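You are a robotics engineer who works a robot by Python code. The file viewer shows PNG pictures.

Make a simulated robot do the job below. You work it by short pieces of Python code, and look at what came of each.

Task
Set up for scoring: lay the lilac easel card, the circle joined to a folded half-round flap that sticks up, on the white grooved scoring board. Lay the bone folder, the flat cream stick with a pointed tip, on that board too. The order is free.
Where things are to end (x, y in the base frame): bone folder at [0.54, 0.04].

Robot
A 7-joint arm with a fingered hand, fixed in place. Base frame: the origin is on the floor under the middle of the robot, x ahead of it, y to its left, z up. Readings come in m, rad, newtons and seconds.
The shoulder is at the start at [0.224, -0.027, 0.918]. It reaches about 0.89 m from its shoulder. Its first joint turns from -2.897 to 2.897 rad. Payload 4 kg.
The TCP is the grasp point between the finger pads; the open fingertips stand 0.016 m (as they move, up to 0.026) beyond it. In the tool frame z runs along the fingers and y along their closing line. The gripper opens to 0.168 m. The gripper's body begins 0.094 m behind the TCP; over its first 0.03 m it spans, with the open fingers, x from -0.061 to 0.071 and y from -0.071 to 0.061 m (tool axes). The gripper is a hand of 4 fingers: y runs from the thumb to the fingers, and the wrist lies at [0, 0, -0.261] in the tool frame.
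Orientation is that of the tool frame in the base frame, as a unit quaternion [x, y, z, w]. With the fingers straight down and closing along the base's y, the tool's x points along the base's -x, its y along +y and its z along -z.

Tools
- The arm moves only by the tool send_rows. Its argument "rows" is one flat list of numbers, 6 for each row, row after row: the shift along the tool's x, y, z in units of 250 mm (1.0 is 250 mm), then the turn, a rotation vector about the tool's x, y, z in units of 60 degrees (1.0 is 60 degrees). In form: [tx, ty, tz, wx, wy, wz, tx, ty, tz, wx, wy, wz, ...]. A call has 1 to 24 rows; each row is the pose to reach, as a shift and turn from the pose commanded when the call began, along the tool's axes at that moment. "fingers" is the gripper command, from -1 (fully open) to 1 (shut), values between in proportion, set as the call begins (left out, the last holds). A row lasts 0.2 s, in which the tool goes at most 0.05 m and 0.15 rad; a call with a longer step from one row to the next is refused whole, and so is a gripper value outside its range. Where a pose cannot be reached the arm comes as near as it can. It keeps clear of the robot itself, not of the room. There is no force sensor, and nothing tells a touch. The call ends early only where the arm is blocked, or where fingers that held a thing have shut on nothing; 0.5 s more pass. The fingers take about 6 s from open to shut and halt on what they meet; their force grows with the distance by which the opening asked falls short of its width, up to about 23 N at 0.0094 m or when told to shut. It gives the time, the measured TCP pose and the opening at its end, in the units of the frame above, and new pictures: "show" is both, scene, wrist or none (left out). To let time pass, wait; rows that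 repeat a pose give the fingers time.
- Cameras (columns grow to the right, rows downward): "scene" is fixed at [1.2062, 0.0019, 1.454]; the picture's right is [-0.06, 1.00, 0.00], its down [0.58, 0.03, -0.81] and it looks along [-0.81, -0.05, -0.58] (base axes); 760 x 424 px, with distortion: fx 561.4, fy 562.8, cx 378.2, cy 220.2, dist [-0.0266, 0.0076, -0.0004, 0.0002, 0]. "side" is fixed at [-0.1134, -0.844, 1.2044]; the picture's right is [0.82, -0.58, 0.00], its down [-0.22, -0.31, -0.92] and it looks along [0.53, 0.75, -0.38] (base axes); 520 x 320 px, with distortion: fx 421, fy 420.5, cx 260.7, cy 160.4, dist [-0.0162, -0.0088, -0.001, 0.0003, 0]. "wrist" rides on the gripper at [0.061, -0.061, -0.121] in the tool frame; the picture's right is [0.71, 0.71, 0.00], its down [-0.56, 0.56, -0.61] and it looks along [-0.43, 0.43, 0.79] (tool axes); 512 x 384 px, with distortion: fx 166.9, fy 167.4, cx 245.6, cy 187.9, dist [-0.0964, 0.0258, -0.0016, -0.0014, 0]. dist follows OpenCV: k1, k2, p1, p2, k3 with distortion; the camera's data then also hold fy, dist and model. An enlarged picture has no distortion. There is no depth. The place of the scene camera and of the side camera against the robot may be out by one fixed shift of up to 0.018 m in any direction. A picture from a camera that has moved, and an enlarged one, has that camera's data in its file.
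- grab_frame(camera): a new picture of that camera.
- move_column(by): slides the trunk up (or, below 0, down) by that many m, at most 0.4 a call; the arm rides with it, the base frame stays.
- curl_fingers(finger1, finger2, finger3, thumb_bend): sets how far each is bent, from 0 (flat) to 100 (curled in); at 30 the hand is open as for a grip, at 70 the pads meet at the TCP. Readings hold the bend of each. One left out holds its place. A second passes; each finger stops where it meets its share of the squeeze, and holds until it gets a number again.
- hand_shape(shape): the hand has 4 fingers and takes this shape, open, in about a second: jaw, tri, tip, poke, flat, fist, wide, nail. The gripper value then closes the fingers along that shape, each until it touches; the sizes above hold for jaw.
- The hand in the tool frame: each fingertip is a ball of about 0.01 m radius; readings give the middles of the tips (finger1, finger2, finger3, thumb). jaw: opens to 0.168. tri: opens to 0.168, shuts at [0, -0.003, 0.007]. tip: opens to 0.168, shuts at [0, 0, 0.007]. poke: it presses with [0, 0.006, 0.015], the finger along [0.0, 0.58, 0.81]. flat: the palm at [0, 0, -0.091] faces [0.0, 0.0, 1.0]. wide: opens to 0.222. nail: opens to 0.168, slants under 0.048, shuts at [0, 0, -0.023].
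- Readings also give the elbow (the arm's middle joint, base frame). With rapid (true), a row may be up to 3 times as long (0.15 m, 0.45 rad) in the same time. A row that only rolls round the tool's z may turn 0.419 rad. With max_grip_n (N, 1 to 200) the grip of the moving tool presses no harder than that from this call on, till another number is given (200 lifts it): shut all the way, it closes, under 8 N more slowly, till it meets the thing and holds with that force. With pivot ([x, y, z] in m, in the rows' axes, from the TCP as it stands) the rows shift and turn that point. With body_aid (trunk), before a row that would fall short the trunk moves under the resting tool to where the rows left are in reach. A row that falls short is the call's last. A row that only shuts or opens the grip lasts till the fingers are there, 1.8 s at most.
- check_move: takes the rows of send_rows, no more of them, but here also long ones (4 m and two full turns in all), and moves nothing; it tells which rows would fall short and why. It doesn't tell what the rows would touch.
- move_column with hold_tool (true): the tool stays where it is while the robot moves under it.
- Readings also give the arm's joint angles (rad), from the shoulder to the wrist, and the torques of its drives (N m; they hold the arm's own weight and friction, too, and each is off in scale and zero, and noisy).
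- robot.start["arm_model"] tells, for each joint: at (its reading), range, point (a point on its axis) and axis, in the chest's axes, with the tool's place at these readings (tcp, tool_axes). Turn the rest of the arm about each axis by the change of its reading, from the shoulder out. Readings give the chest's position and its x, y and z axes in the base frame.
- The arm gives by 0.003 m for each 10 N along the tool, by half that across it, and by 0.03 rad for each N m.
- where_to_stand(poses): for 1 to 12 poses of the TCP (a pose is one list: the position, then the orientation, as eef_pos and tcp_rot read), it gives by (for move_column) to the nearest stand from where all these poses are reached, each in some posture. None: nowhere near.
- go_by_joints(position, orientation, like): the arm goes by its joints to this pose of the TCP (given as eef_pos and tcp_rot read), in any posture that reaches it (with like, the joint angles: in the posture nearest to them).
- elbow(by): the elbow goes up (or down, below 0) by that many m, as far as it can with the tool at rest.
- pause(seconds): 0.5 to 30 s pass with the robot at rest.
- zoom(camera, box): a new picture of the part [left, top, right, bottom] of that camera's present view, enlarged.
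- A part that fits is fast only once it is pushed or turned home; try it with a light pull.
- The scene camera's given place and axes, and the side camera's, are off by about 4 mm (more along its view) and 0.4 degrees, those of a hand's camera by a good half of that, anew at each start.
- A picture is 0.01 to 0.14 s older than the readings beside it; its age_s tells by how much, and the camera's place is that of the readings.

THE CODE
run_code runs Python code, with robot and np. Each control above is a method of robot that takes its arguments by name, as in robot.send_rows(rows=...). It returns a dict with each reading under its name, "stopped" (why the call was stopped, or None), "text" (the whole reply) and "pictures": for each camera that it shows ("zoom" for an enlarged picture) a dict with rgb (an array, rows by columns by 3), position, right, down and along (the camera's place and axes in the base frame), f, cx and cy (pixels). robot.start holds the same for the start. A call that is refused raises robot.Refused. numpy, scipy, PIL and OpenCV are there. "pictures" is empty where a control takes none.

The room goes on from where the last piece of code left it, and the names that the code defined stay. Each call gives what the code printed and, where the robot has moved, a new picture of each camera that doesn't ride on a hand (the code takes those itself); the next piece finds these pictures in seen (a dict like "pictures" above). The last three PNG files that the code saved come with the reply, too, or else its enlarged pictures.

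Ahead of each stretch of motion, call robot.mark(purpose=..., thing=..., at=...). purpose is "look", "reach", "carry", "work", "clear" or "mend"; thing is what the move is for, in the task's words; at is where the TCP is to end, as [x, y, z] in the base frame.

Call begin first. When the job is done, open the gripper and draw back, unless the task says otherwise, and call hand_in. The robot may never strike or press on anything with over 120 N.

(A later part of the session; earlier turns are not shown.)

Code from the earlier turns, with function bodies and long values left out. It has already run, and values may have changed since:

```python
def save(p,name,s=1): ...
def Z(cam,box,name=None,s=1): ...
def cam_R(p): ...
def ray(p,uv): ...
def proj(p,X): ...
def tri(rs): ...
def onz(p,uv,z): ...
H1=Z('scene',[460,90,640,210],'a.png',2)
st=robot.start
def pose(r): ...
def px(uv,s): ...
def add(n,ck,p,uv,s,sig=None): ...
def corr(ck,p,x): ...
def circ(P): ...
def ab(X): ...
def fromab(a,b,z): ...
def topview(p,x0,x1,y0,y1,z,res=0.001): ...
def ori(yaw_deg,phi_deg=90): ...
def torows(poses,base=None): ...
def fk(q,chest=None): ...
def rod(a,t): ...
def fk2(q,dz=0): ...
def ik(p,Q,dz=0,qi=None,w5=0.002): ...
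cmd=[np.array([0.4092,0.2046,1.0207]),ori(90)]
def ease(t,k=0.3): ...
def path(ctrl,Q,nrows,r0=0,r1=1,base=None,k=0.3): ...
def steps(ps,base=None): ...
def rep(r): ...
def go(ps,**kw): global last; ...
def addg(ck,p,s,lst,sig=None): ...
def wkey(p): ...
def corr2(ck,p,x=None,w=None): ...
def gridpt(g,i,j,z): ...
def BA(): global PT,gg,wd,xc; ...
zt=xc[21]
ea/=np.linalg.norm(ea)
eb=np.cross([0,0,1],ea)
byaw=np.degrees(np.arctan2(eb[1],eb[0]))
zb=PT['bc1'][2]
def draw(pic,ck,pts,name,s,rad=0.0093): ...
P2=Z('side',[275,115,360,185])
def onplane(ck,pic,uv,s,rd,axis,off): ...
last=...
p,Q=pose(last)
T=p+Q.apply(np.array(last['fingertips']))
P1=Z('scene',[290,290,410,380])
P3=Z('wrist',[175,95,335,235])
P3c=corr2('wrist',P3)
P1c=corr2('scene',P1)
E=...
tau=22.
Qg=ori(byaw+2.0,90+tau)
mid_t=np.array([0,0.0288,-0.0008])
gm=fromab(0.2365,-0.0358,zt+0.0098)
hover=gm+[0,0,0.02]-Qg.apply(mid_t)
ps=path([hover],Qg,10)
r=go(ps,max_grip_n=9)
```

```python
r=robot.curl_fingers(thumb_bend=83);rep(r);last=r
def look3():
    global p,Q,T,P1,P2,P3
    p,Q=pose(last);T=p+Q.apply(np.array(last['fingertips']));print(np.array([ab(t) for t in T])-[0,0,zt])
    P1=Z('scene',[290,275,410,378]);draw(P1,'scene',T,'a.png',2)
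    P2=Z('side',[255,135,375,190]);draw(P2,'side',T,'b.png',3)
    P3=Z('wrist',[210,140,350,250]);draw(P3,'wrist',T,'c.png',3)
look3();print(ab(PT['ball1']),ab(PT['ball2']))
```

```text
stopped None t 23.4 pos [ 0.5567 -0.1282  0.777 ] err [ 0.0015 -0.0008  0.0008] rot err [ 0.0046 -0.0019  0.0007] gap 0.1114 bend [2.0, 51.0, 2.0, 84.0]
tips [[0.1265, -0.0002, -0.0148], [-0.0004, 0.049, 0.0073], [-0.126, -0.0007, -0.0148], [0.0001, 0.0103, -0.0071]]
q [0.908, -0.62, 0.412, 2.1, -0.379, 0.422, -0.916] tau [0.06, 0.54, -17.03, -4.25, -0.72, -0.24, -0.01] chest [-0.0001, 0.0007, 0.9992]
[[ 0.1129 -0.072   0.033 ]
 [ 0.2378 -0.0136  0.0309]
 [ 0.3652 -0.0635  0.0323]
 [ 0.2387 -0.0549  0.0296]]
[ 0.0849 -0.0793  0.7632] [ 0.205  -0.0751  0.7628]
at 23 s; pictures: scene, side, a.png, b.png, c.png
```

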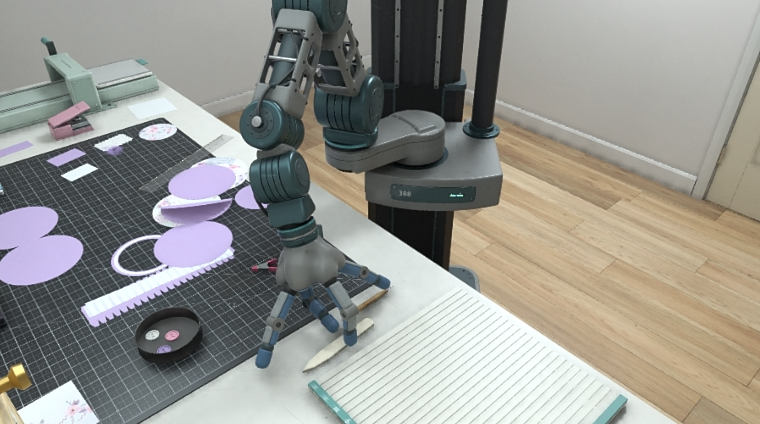

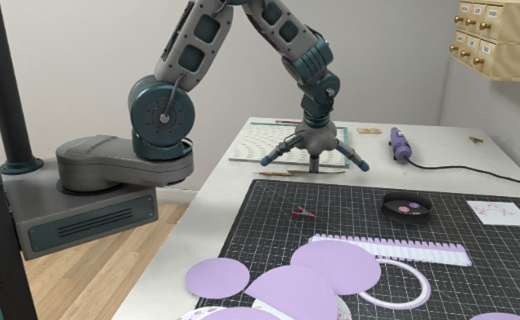

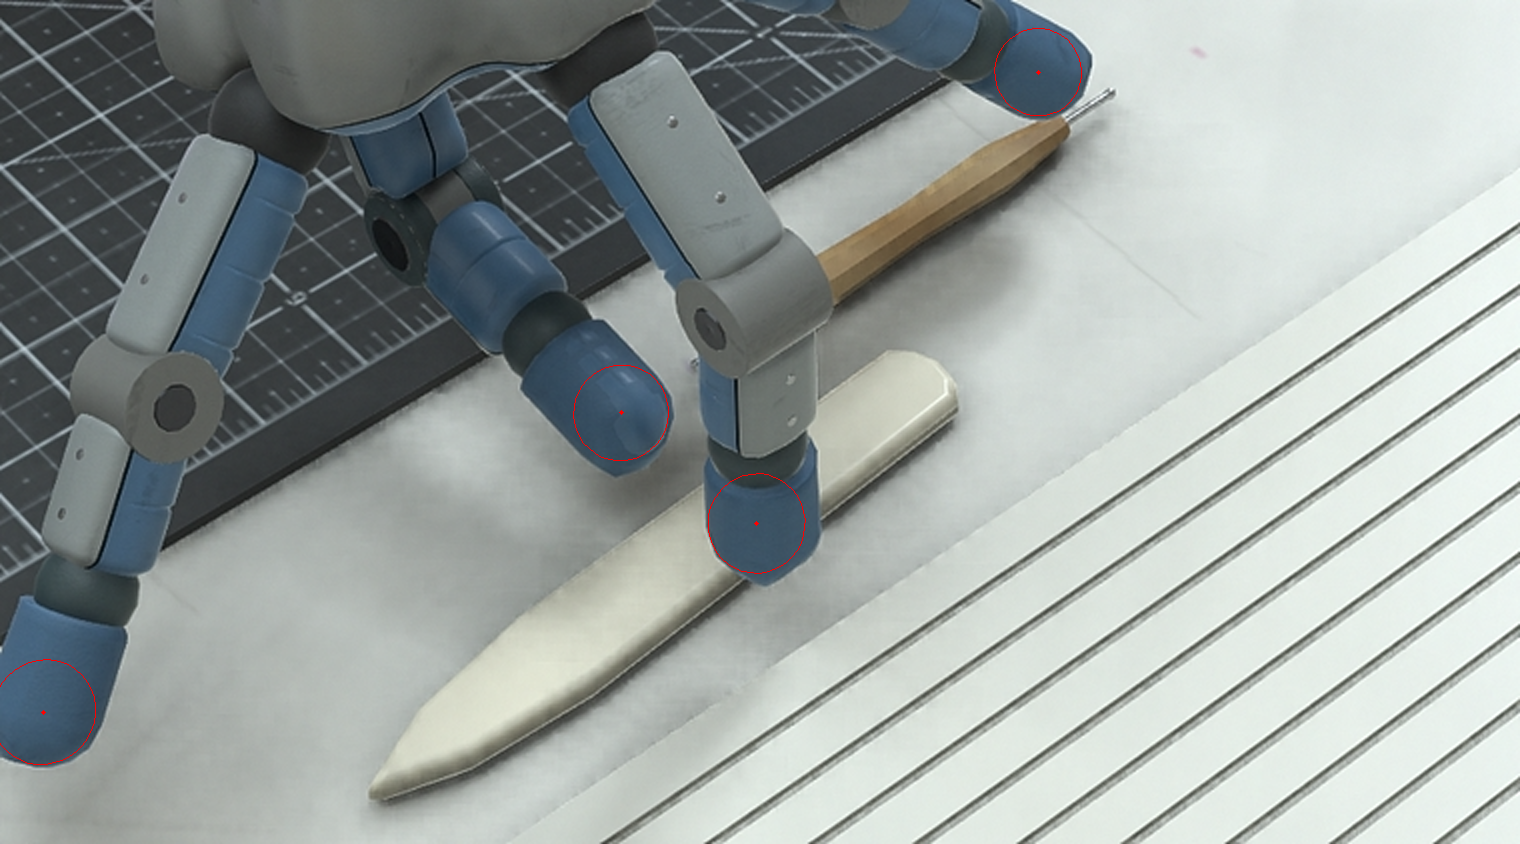

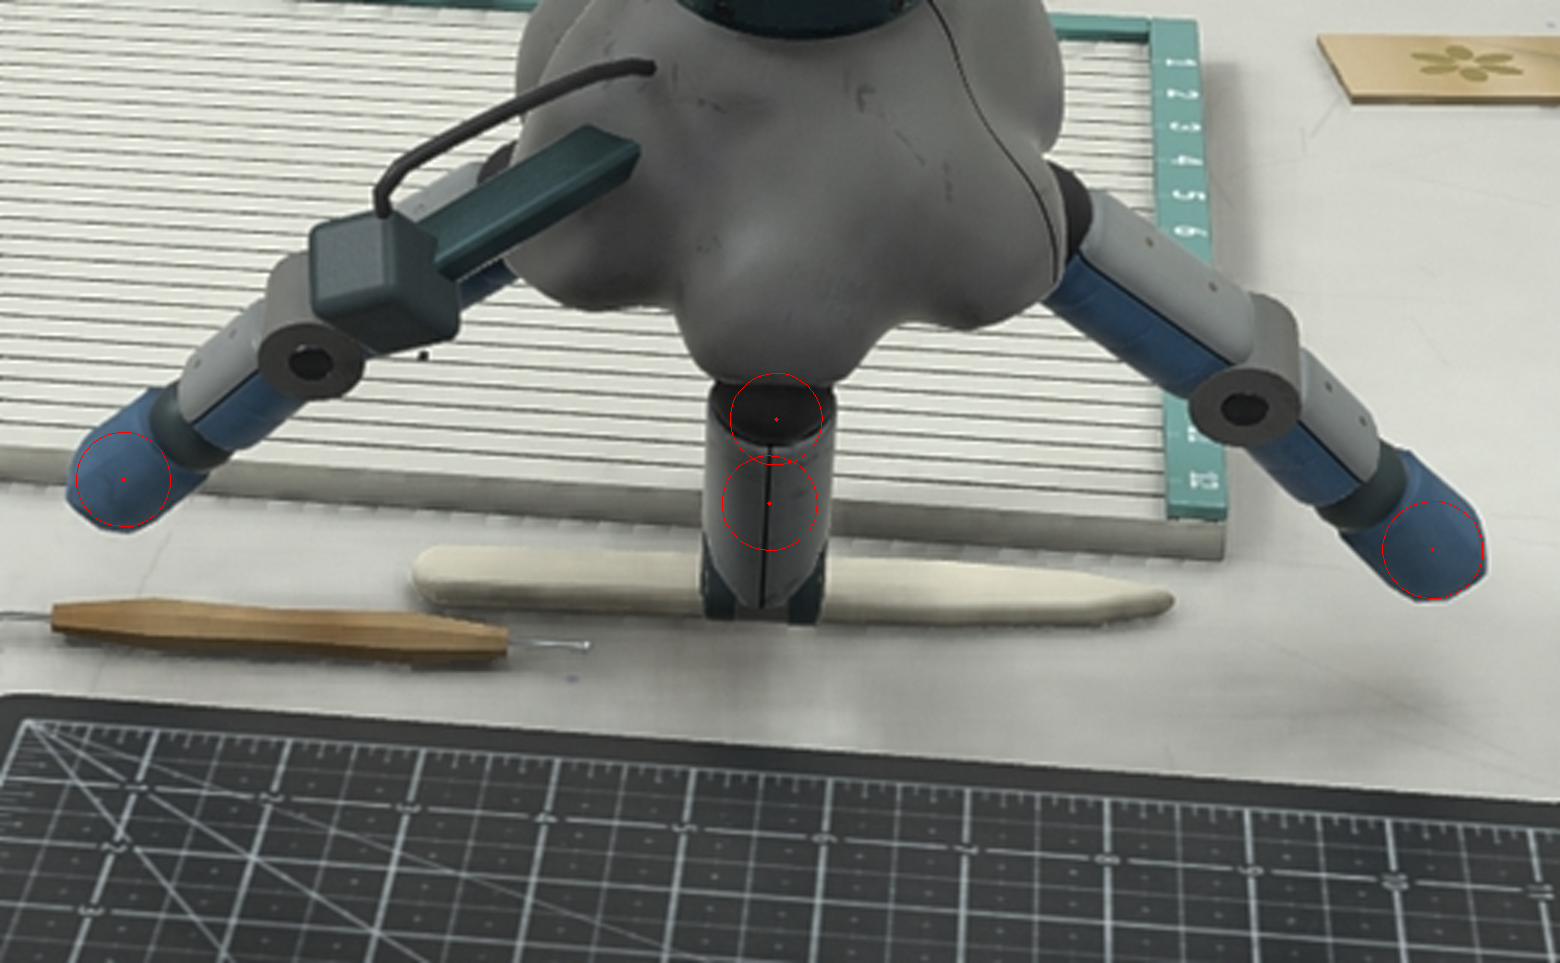

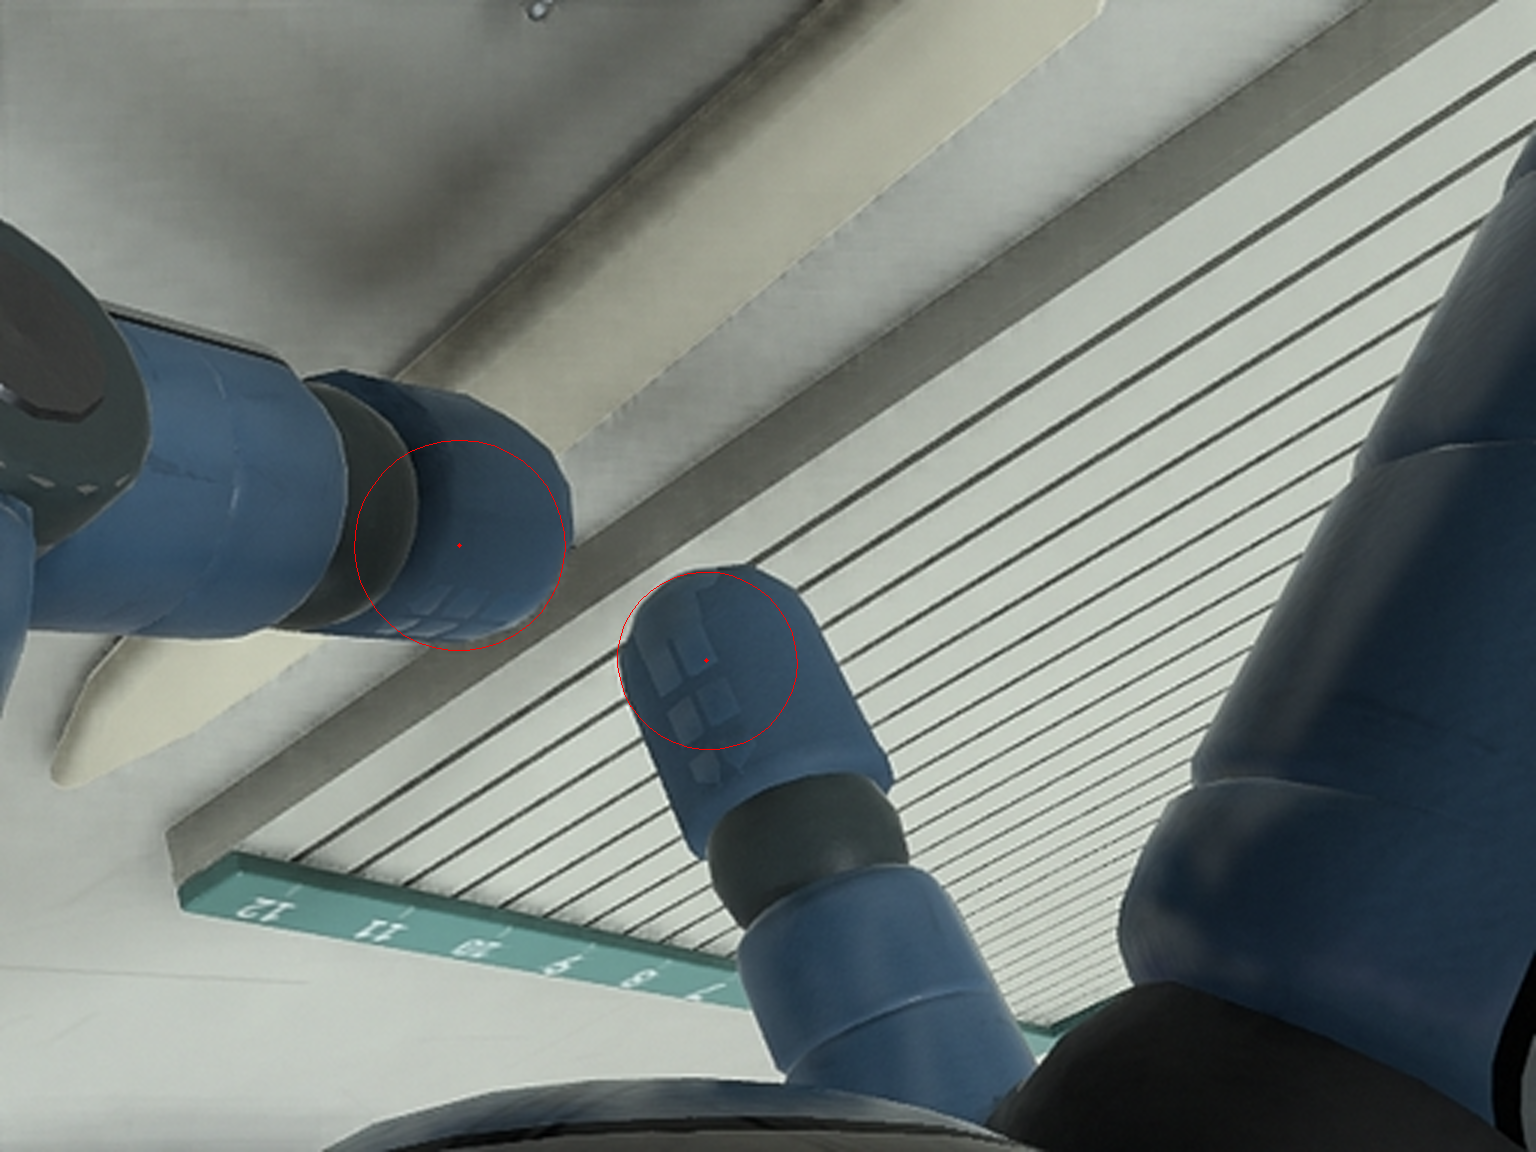

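```python
mid_t=(np.array(last['fingertips'][1])+np.array(last['fingertips'][3]))/2
m0=cmd[0]+cmd[1].apply(mid_t)
Qg=ori(byaw-2.5,90+tau)
m1=m0+[0,0,-0.0198]+0.0007*eb-0.0012*ea
tg=m1-Qg.apply(mid_t)
robot.mark(purpose='mend',thing='bone folder',at=[float(v) for v in tg])
ps=path([tg-0.004*eb+[0,0,0.010],tg-0.003*eb,tg],Qg,8,0,0.55)
r=go(ps);look3()
```

```text
stopped None t 25.5 pos [ 0.5532 -0.1257  0.7571] err [-0.0002 -0.0012  0.0007] rot err [ 0.0041 -0.0036 -0.0031] gap 0.1114 bend [2.0, 51.0, 2.0, 83.0]
tips [[0.1265, -0.0002, -0.0148], [-0.0004, 0.049, 0.0073], [-0.126, -0.0007, -0.0148], [0.0001, 0.0103, -0.0071]]
q [0.894, -0.623, 0.44, 2.152, -0.344, 0.318, -0.864] tau [0.06, 0.33, -16.96, -3.76, -0.7, -0.23, -0.05] chest [-0.0002, 0.0007, 0.9992]
[[ 0.1082 -0.0623  0.0129]
 [ 0.2375 -0.0144  0.0111]
 [ 0.3604 -0.0746  0.0126]
 [ 0.235  -0.0556  0.0097]]
at 25 s; pictures: scene, side, a.png, b.png, c.png
```

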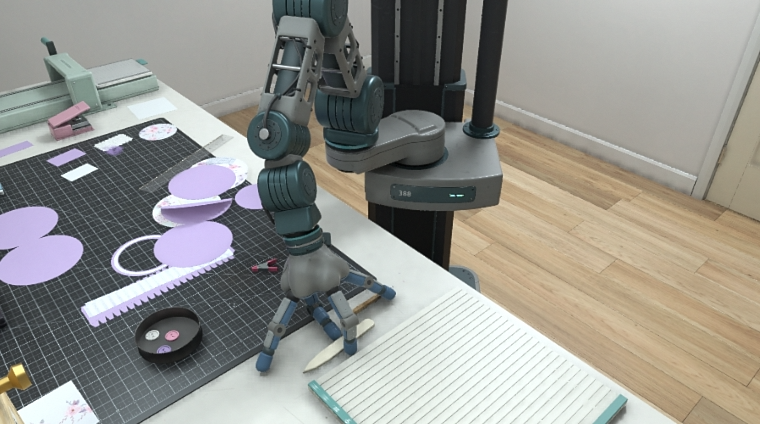

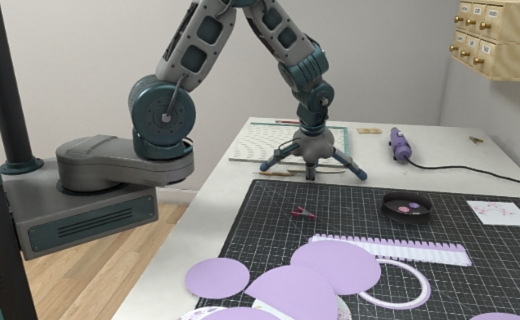

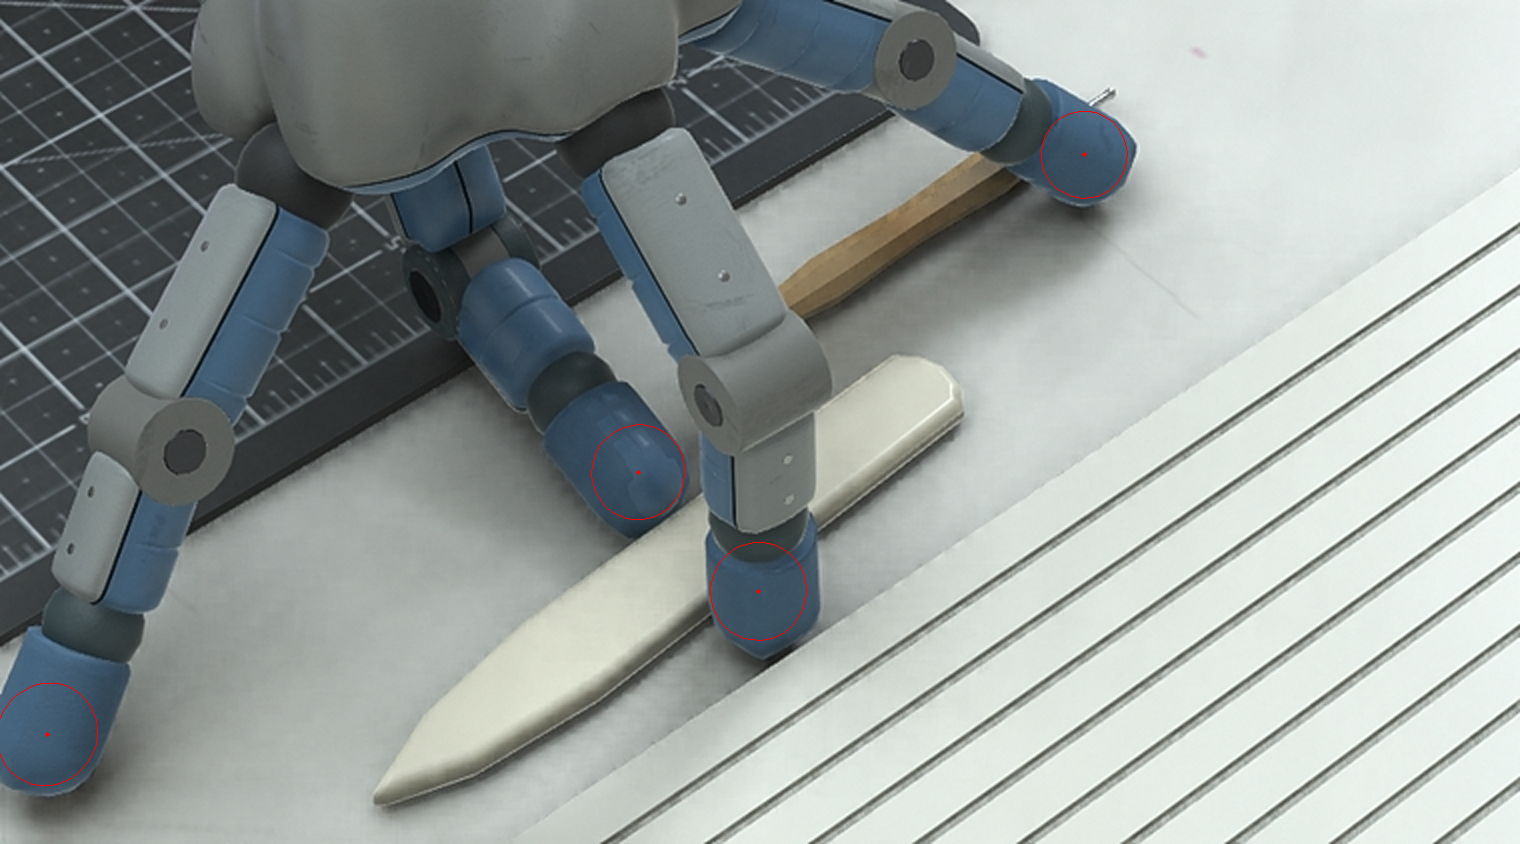

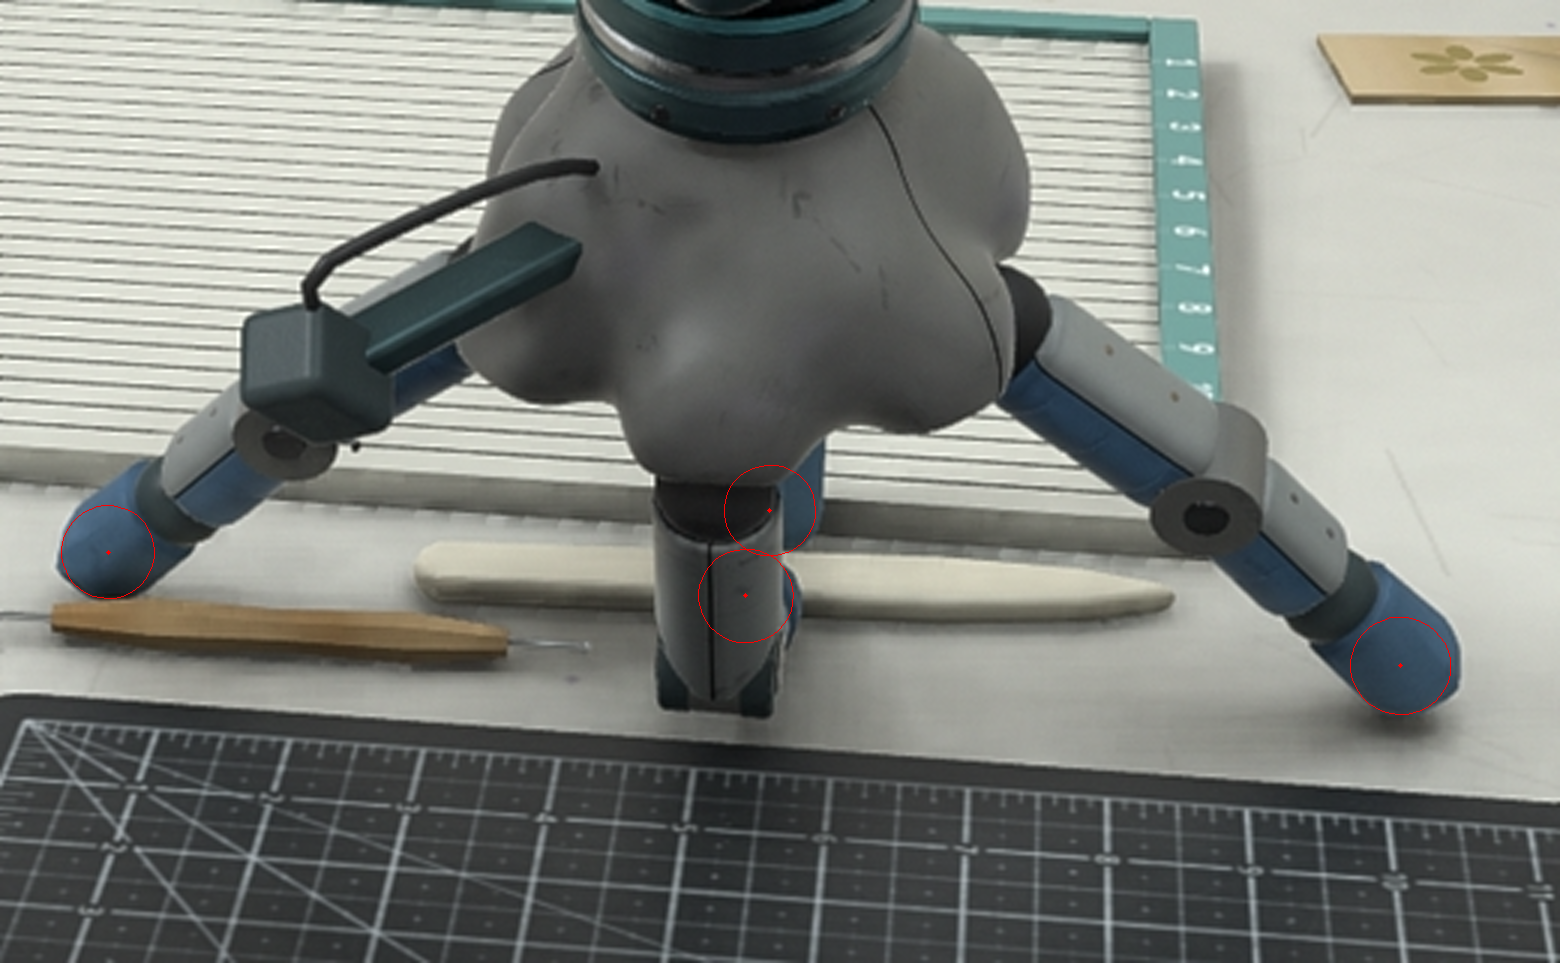

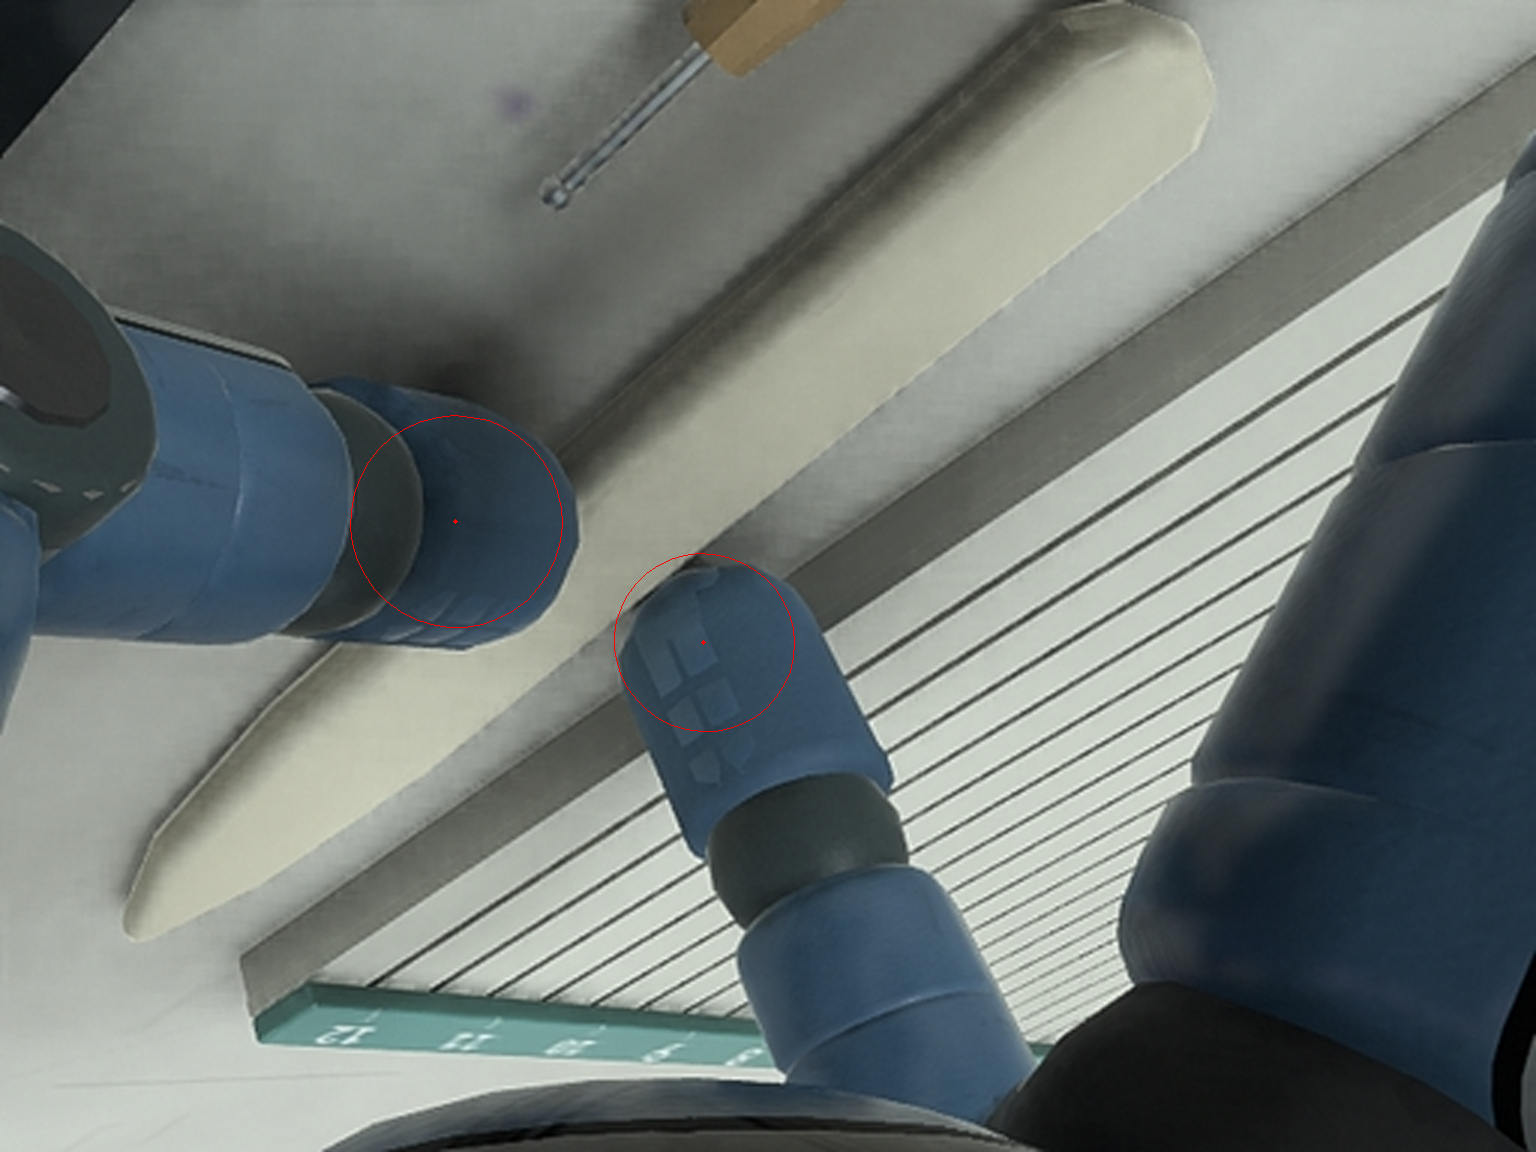

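```python
r=robot.curl_fingers(finger2=60);rep(r);last=r
look3()
```

```text
stopped None t 26.8 pos [ 0.5531 -0.1256  0.7575] err [-0.0003 -0.0011  0.0011] rot err [ 0.0057 -0.0047 -0.0012] gap 0.1115 bend [2.0, 53.0, 2.0, 82.0]
tips [[0.1265, -0.0002, -0.0148], [0.0001, 0.0444, 0.0079], [-0.126, -0.0007, -0.0148], [0.0006, 0.0114, -0.0068]]
q [0.895, -0.623, 0.44, 2.152, -0.346, 0.316, -0.864] tau [0.44, 0.45, -15.24, -3.25, -0.57, -0.19, -0.08] chest [-0.0002, 0.0007, 0.9992]
[[ 0.1081 -0.0626  0.0133]
 [ 0.2366 -0.0184  0.0092]
 [ 0.3603 -0.0744  0.0129]
 [ 0.2344 -0.0545  0.0102]]
at 27 s; pictures: scene, side, a.png, b.png, c.png
```

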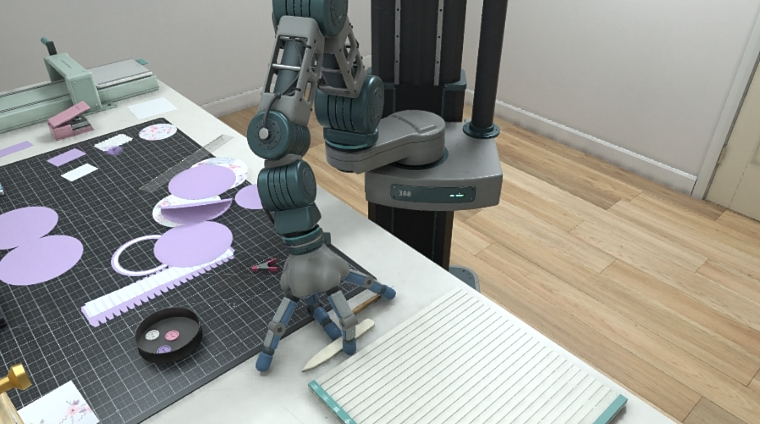

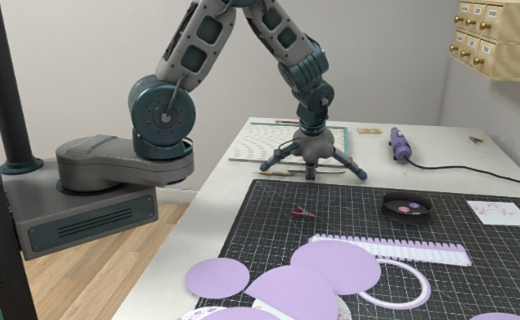

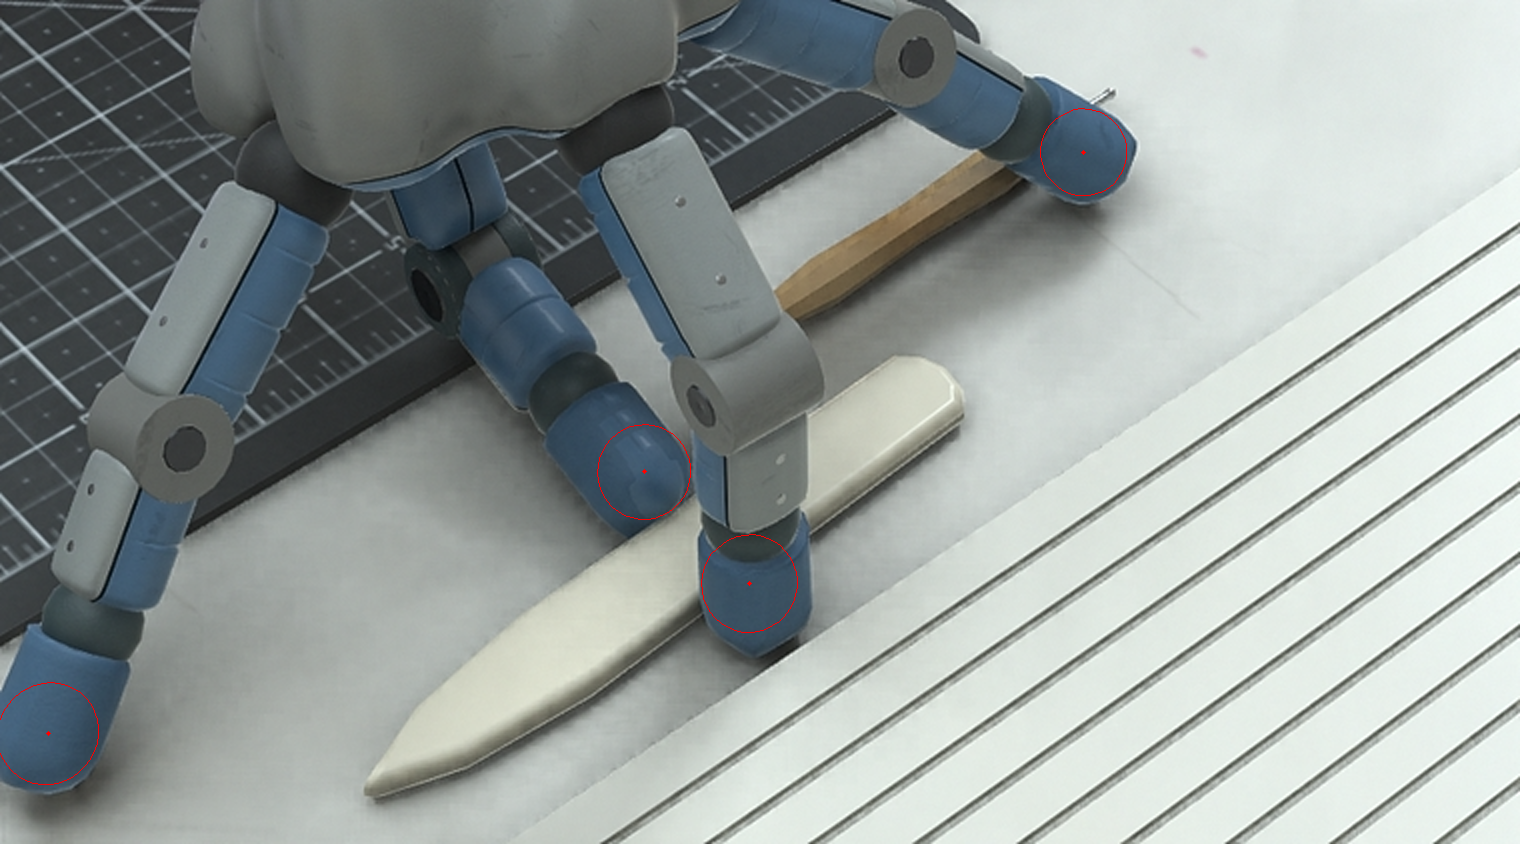

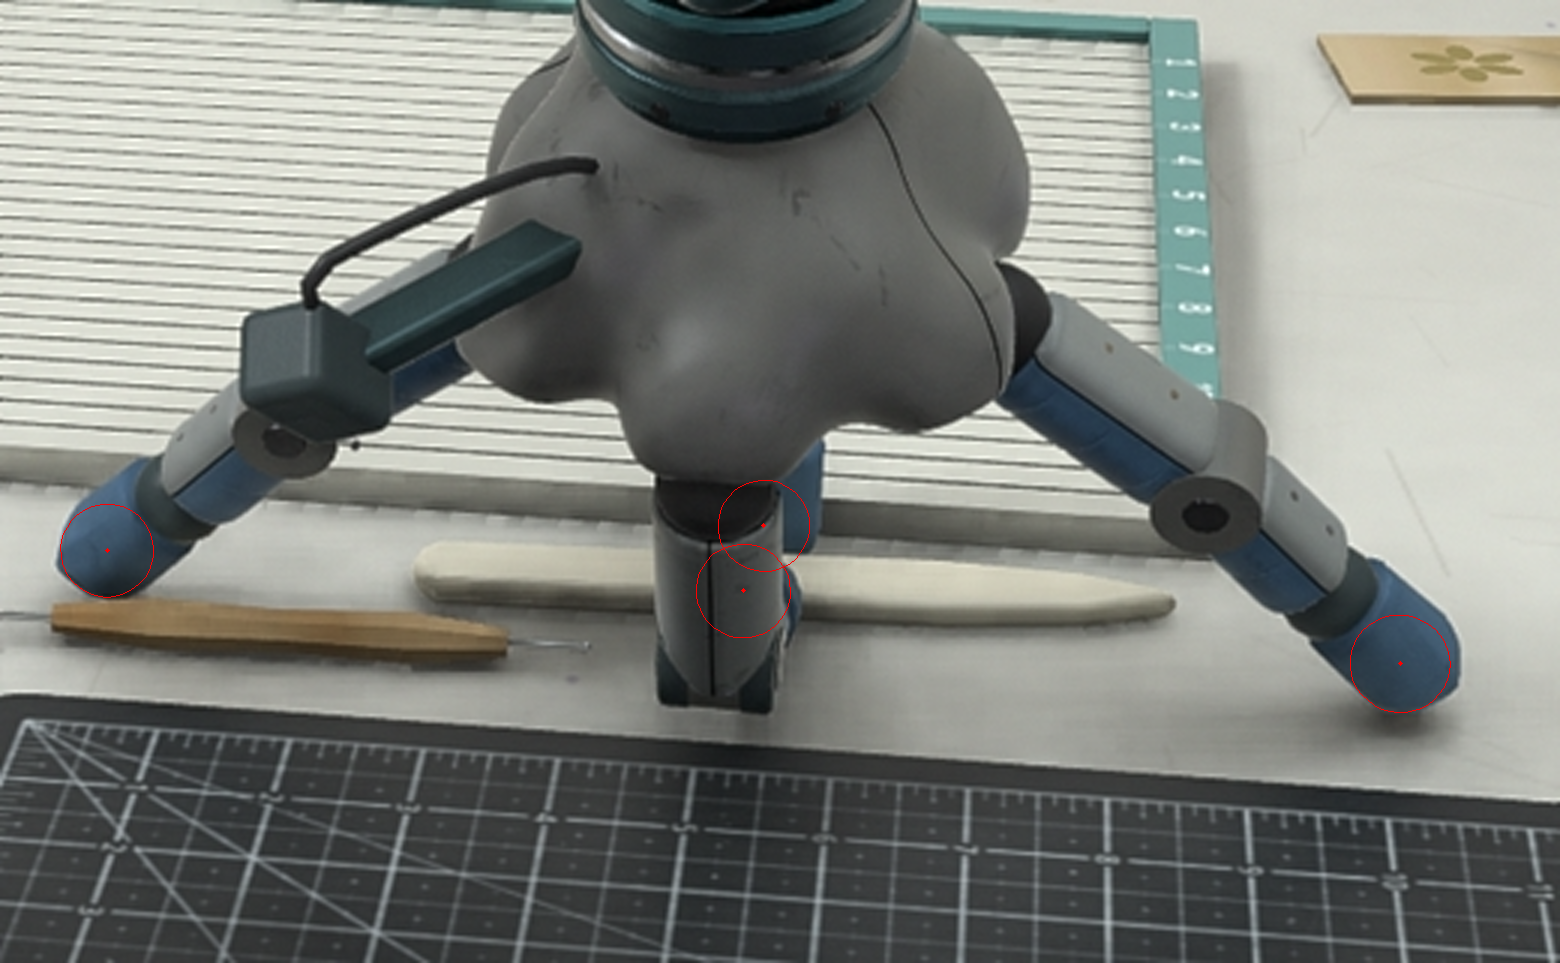

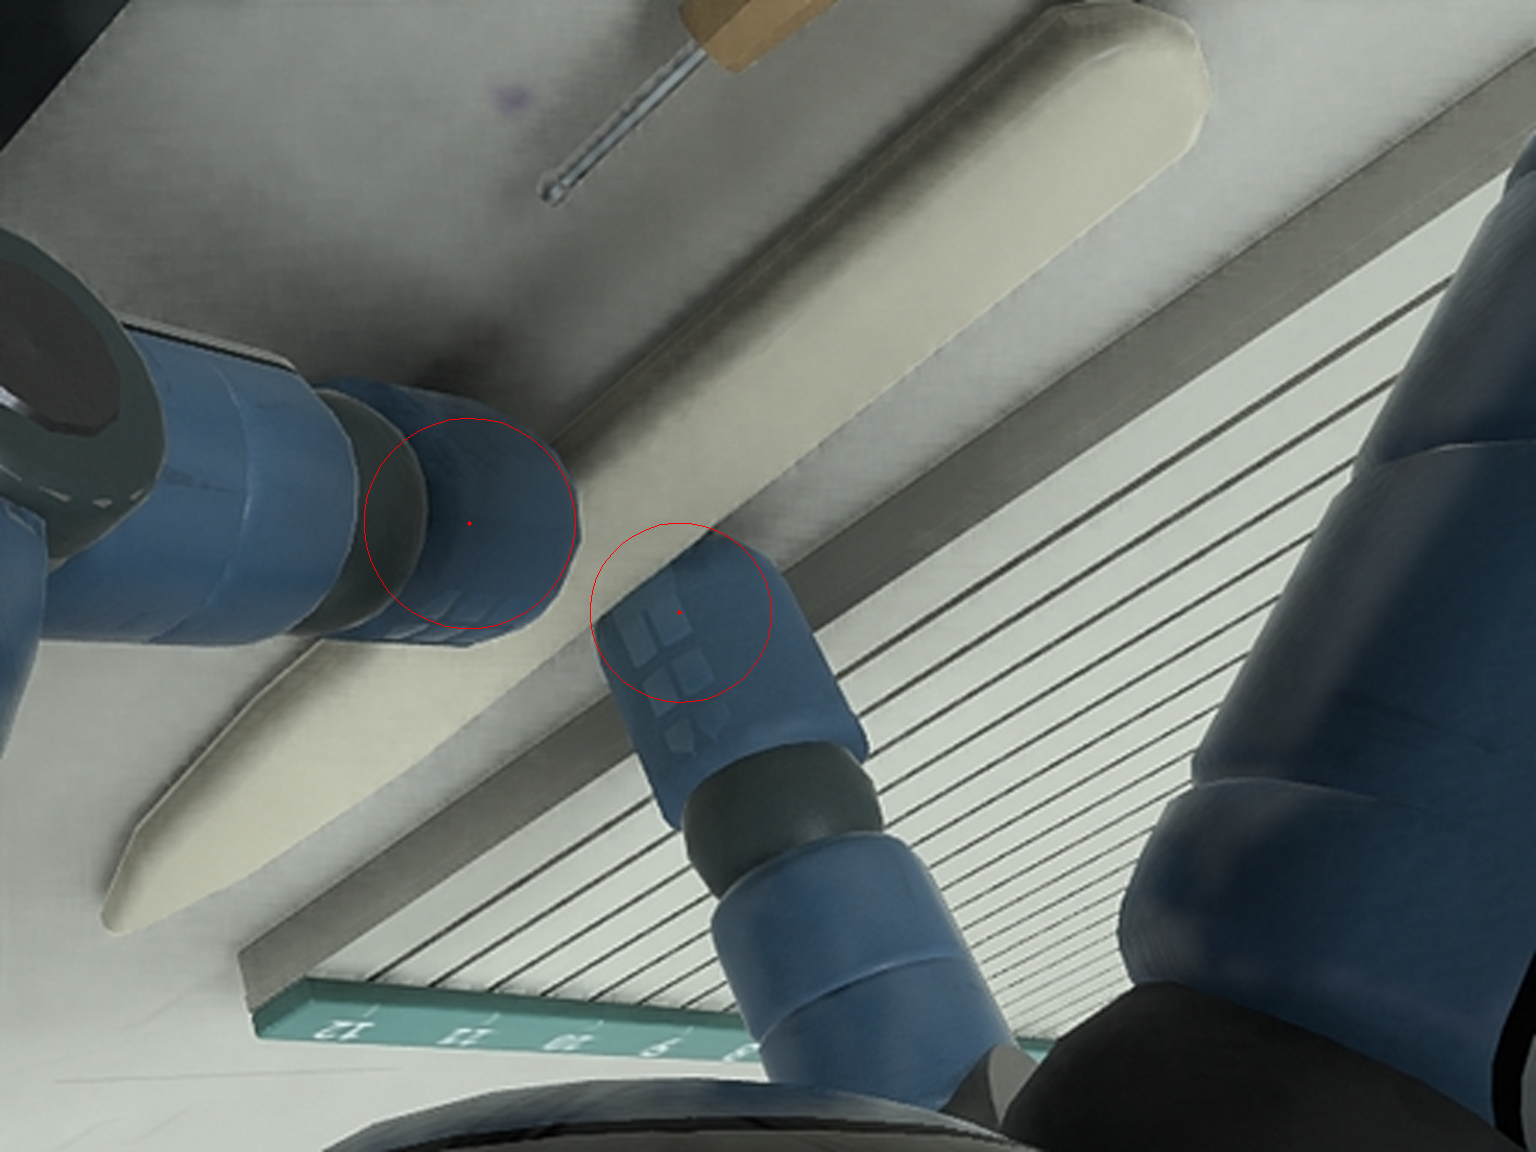

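```python
mid_t=(np.array(last['fingertips'][1])+np.array(last['fingertips'][3]))/2
grip_cmd=[cmd[0].copy(),cmd[1]];grip_rd=last
fp=np.array([0.54,0.04,zb+0.0097])-0.003*ea-Qg.apply(mid_t)
robot.mark(purpose='carry',thing='bone folder',at=[float(v) for v in fp])
r=go([(cmd[0]+[0,0,h],Qg) for h in (0.001,0.003,0.007,0.013,0.019,0.024,0.026)]);look3()
```

```text
stopped None t 28.7 pos [ 0.5554 -0.1243  0.783 ] err [0.002  0.0002 0.0006] rot err [ 0.0041 -0.0036 -0.0031] gap 0.1114 bend [2.0, 55.0, 2.0, 82.0]
tips [[0.1265, -0.0002, -0.0148], [-0.0005, 0.0425, 0.0077], [-0.126, -0.0007, -0.0148], [-0.0002, 0.0093, -0.0069]]
q [0.892, -0.62, 0.363, 2.145, -0.354, 0.396, -0.836] tau [0.06, 0.49, -16.05, -4.55, -0.77, -0.28, -0.05] chest [-0.0, 0.0006, 0.9992]
[[ 0.1088 -0.0598  0.0388]
 [ 0.2379 -0.0177  0.0341]
 [ 0.361  -0.072   0.0385]
 [ 0.2359 -0.0539  0.035 ]]
at 29 s; pictures: scene, side, a.png, b.png, c.png
```

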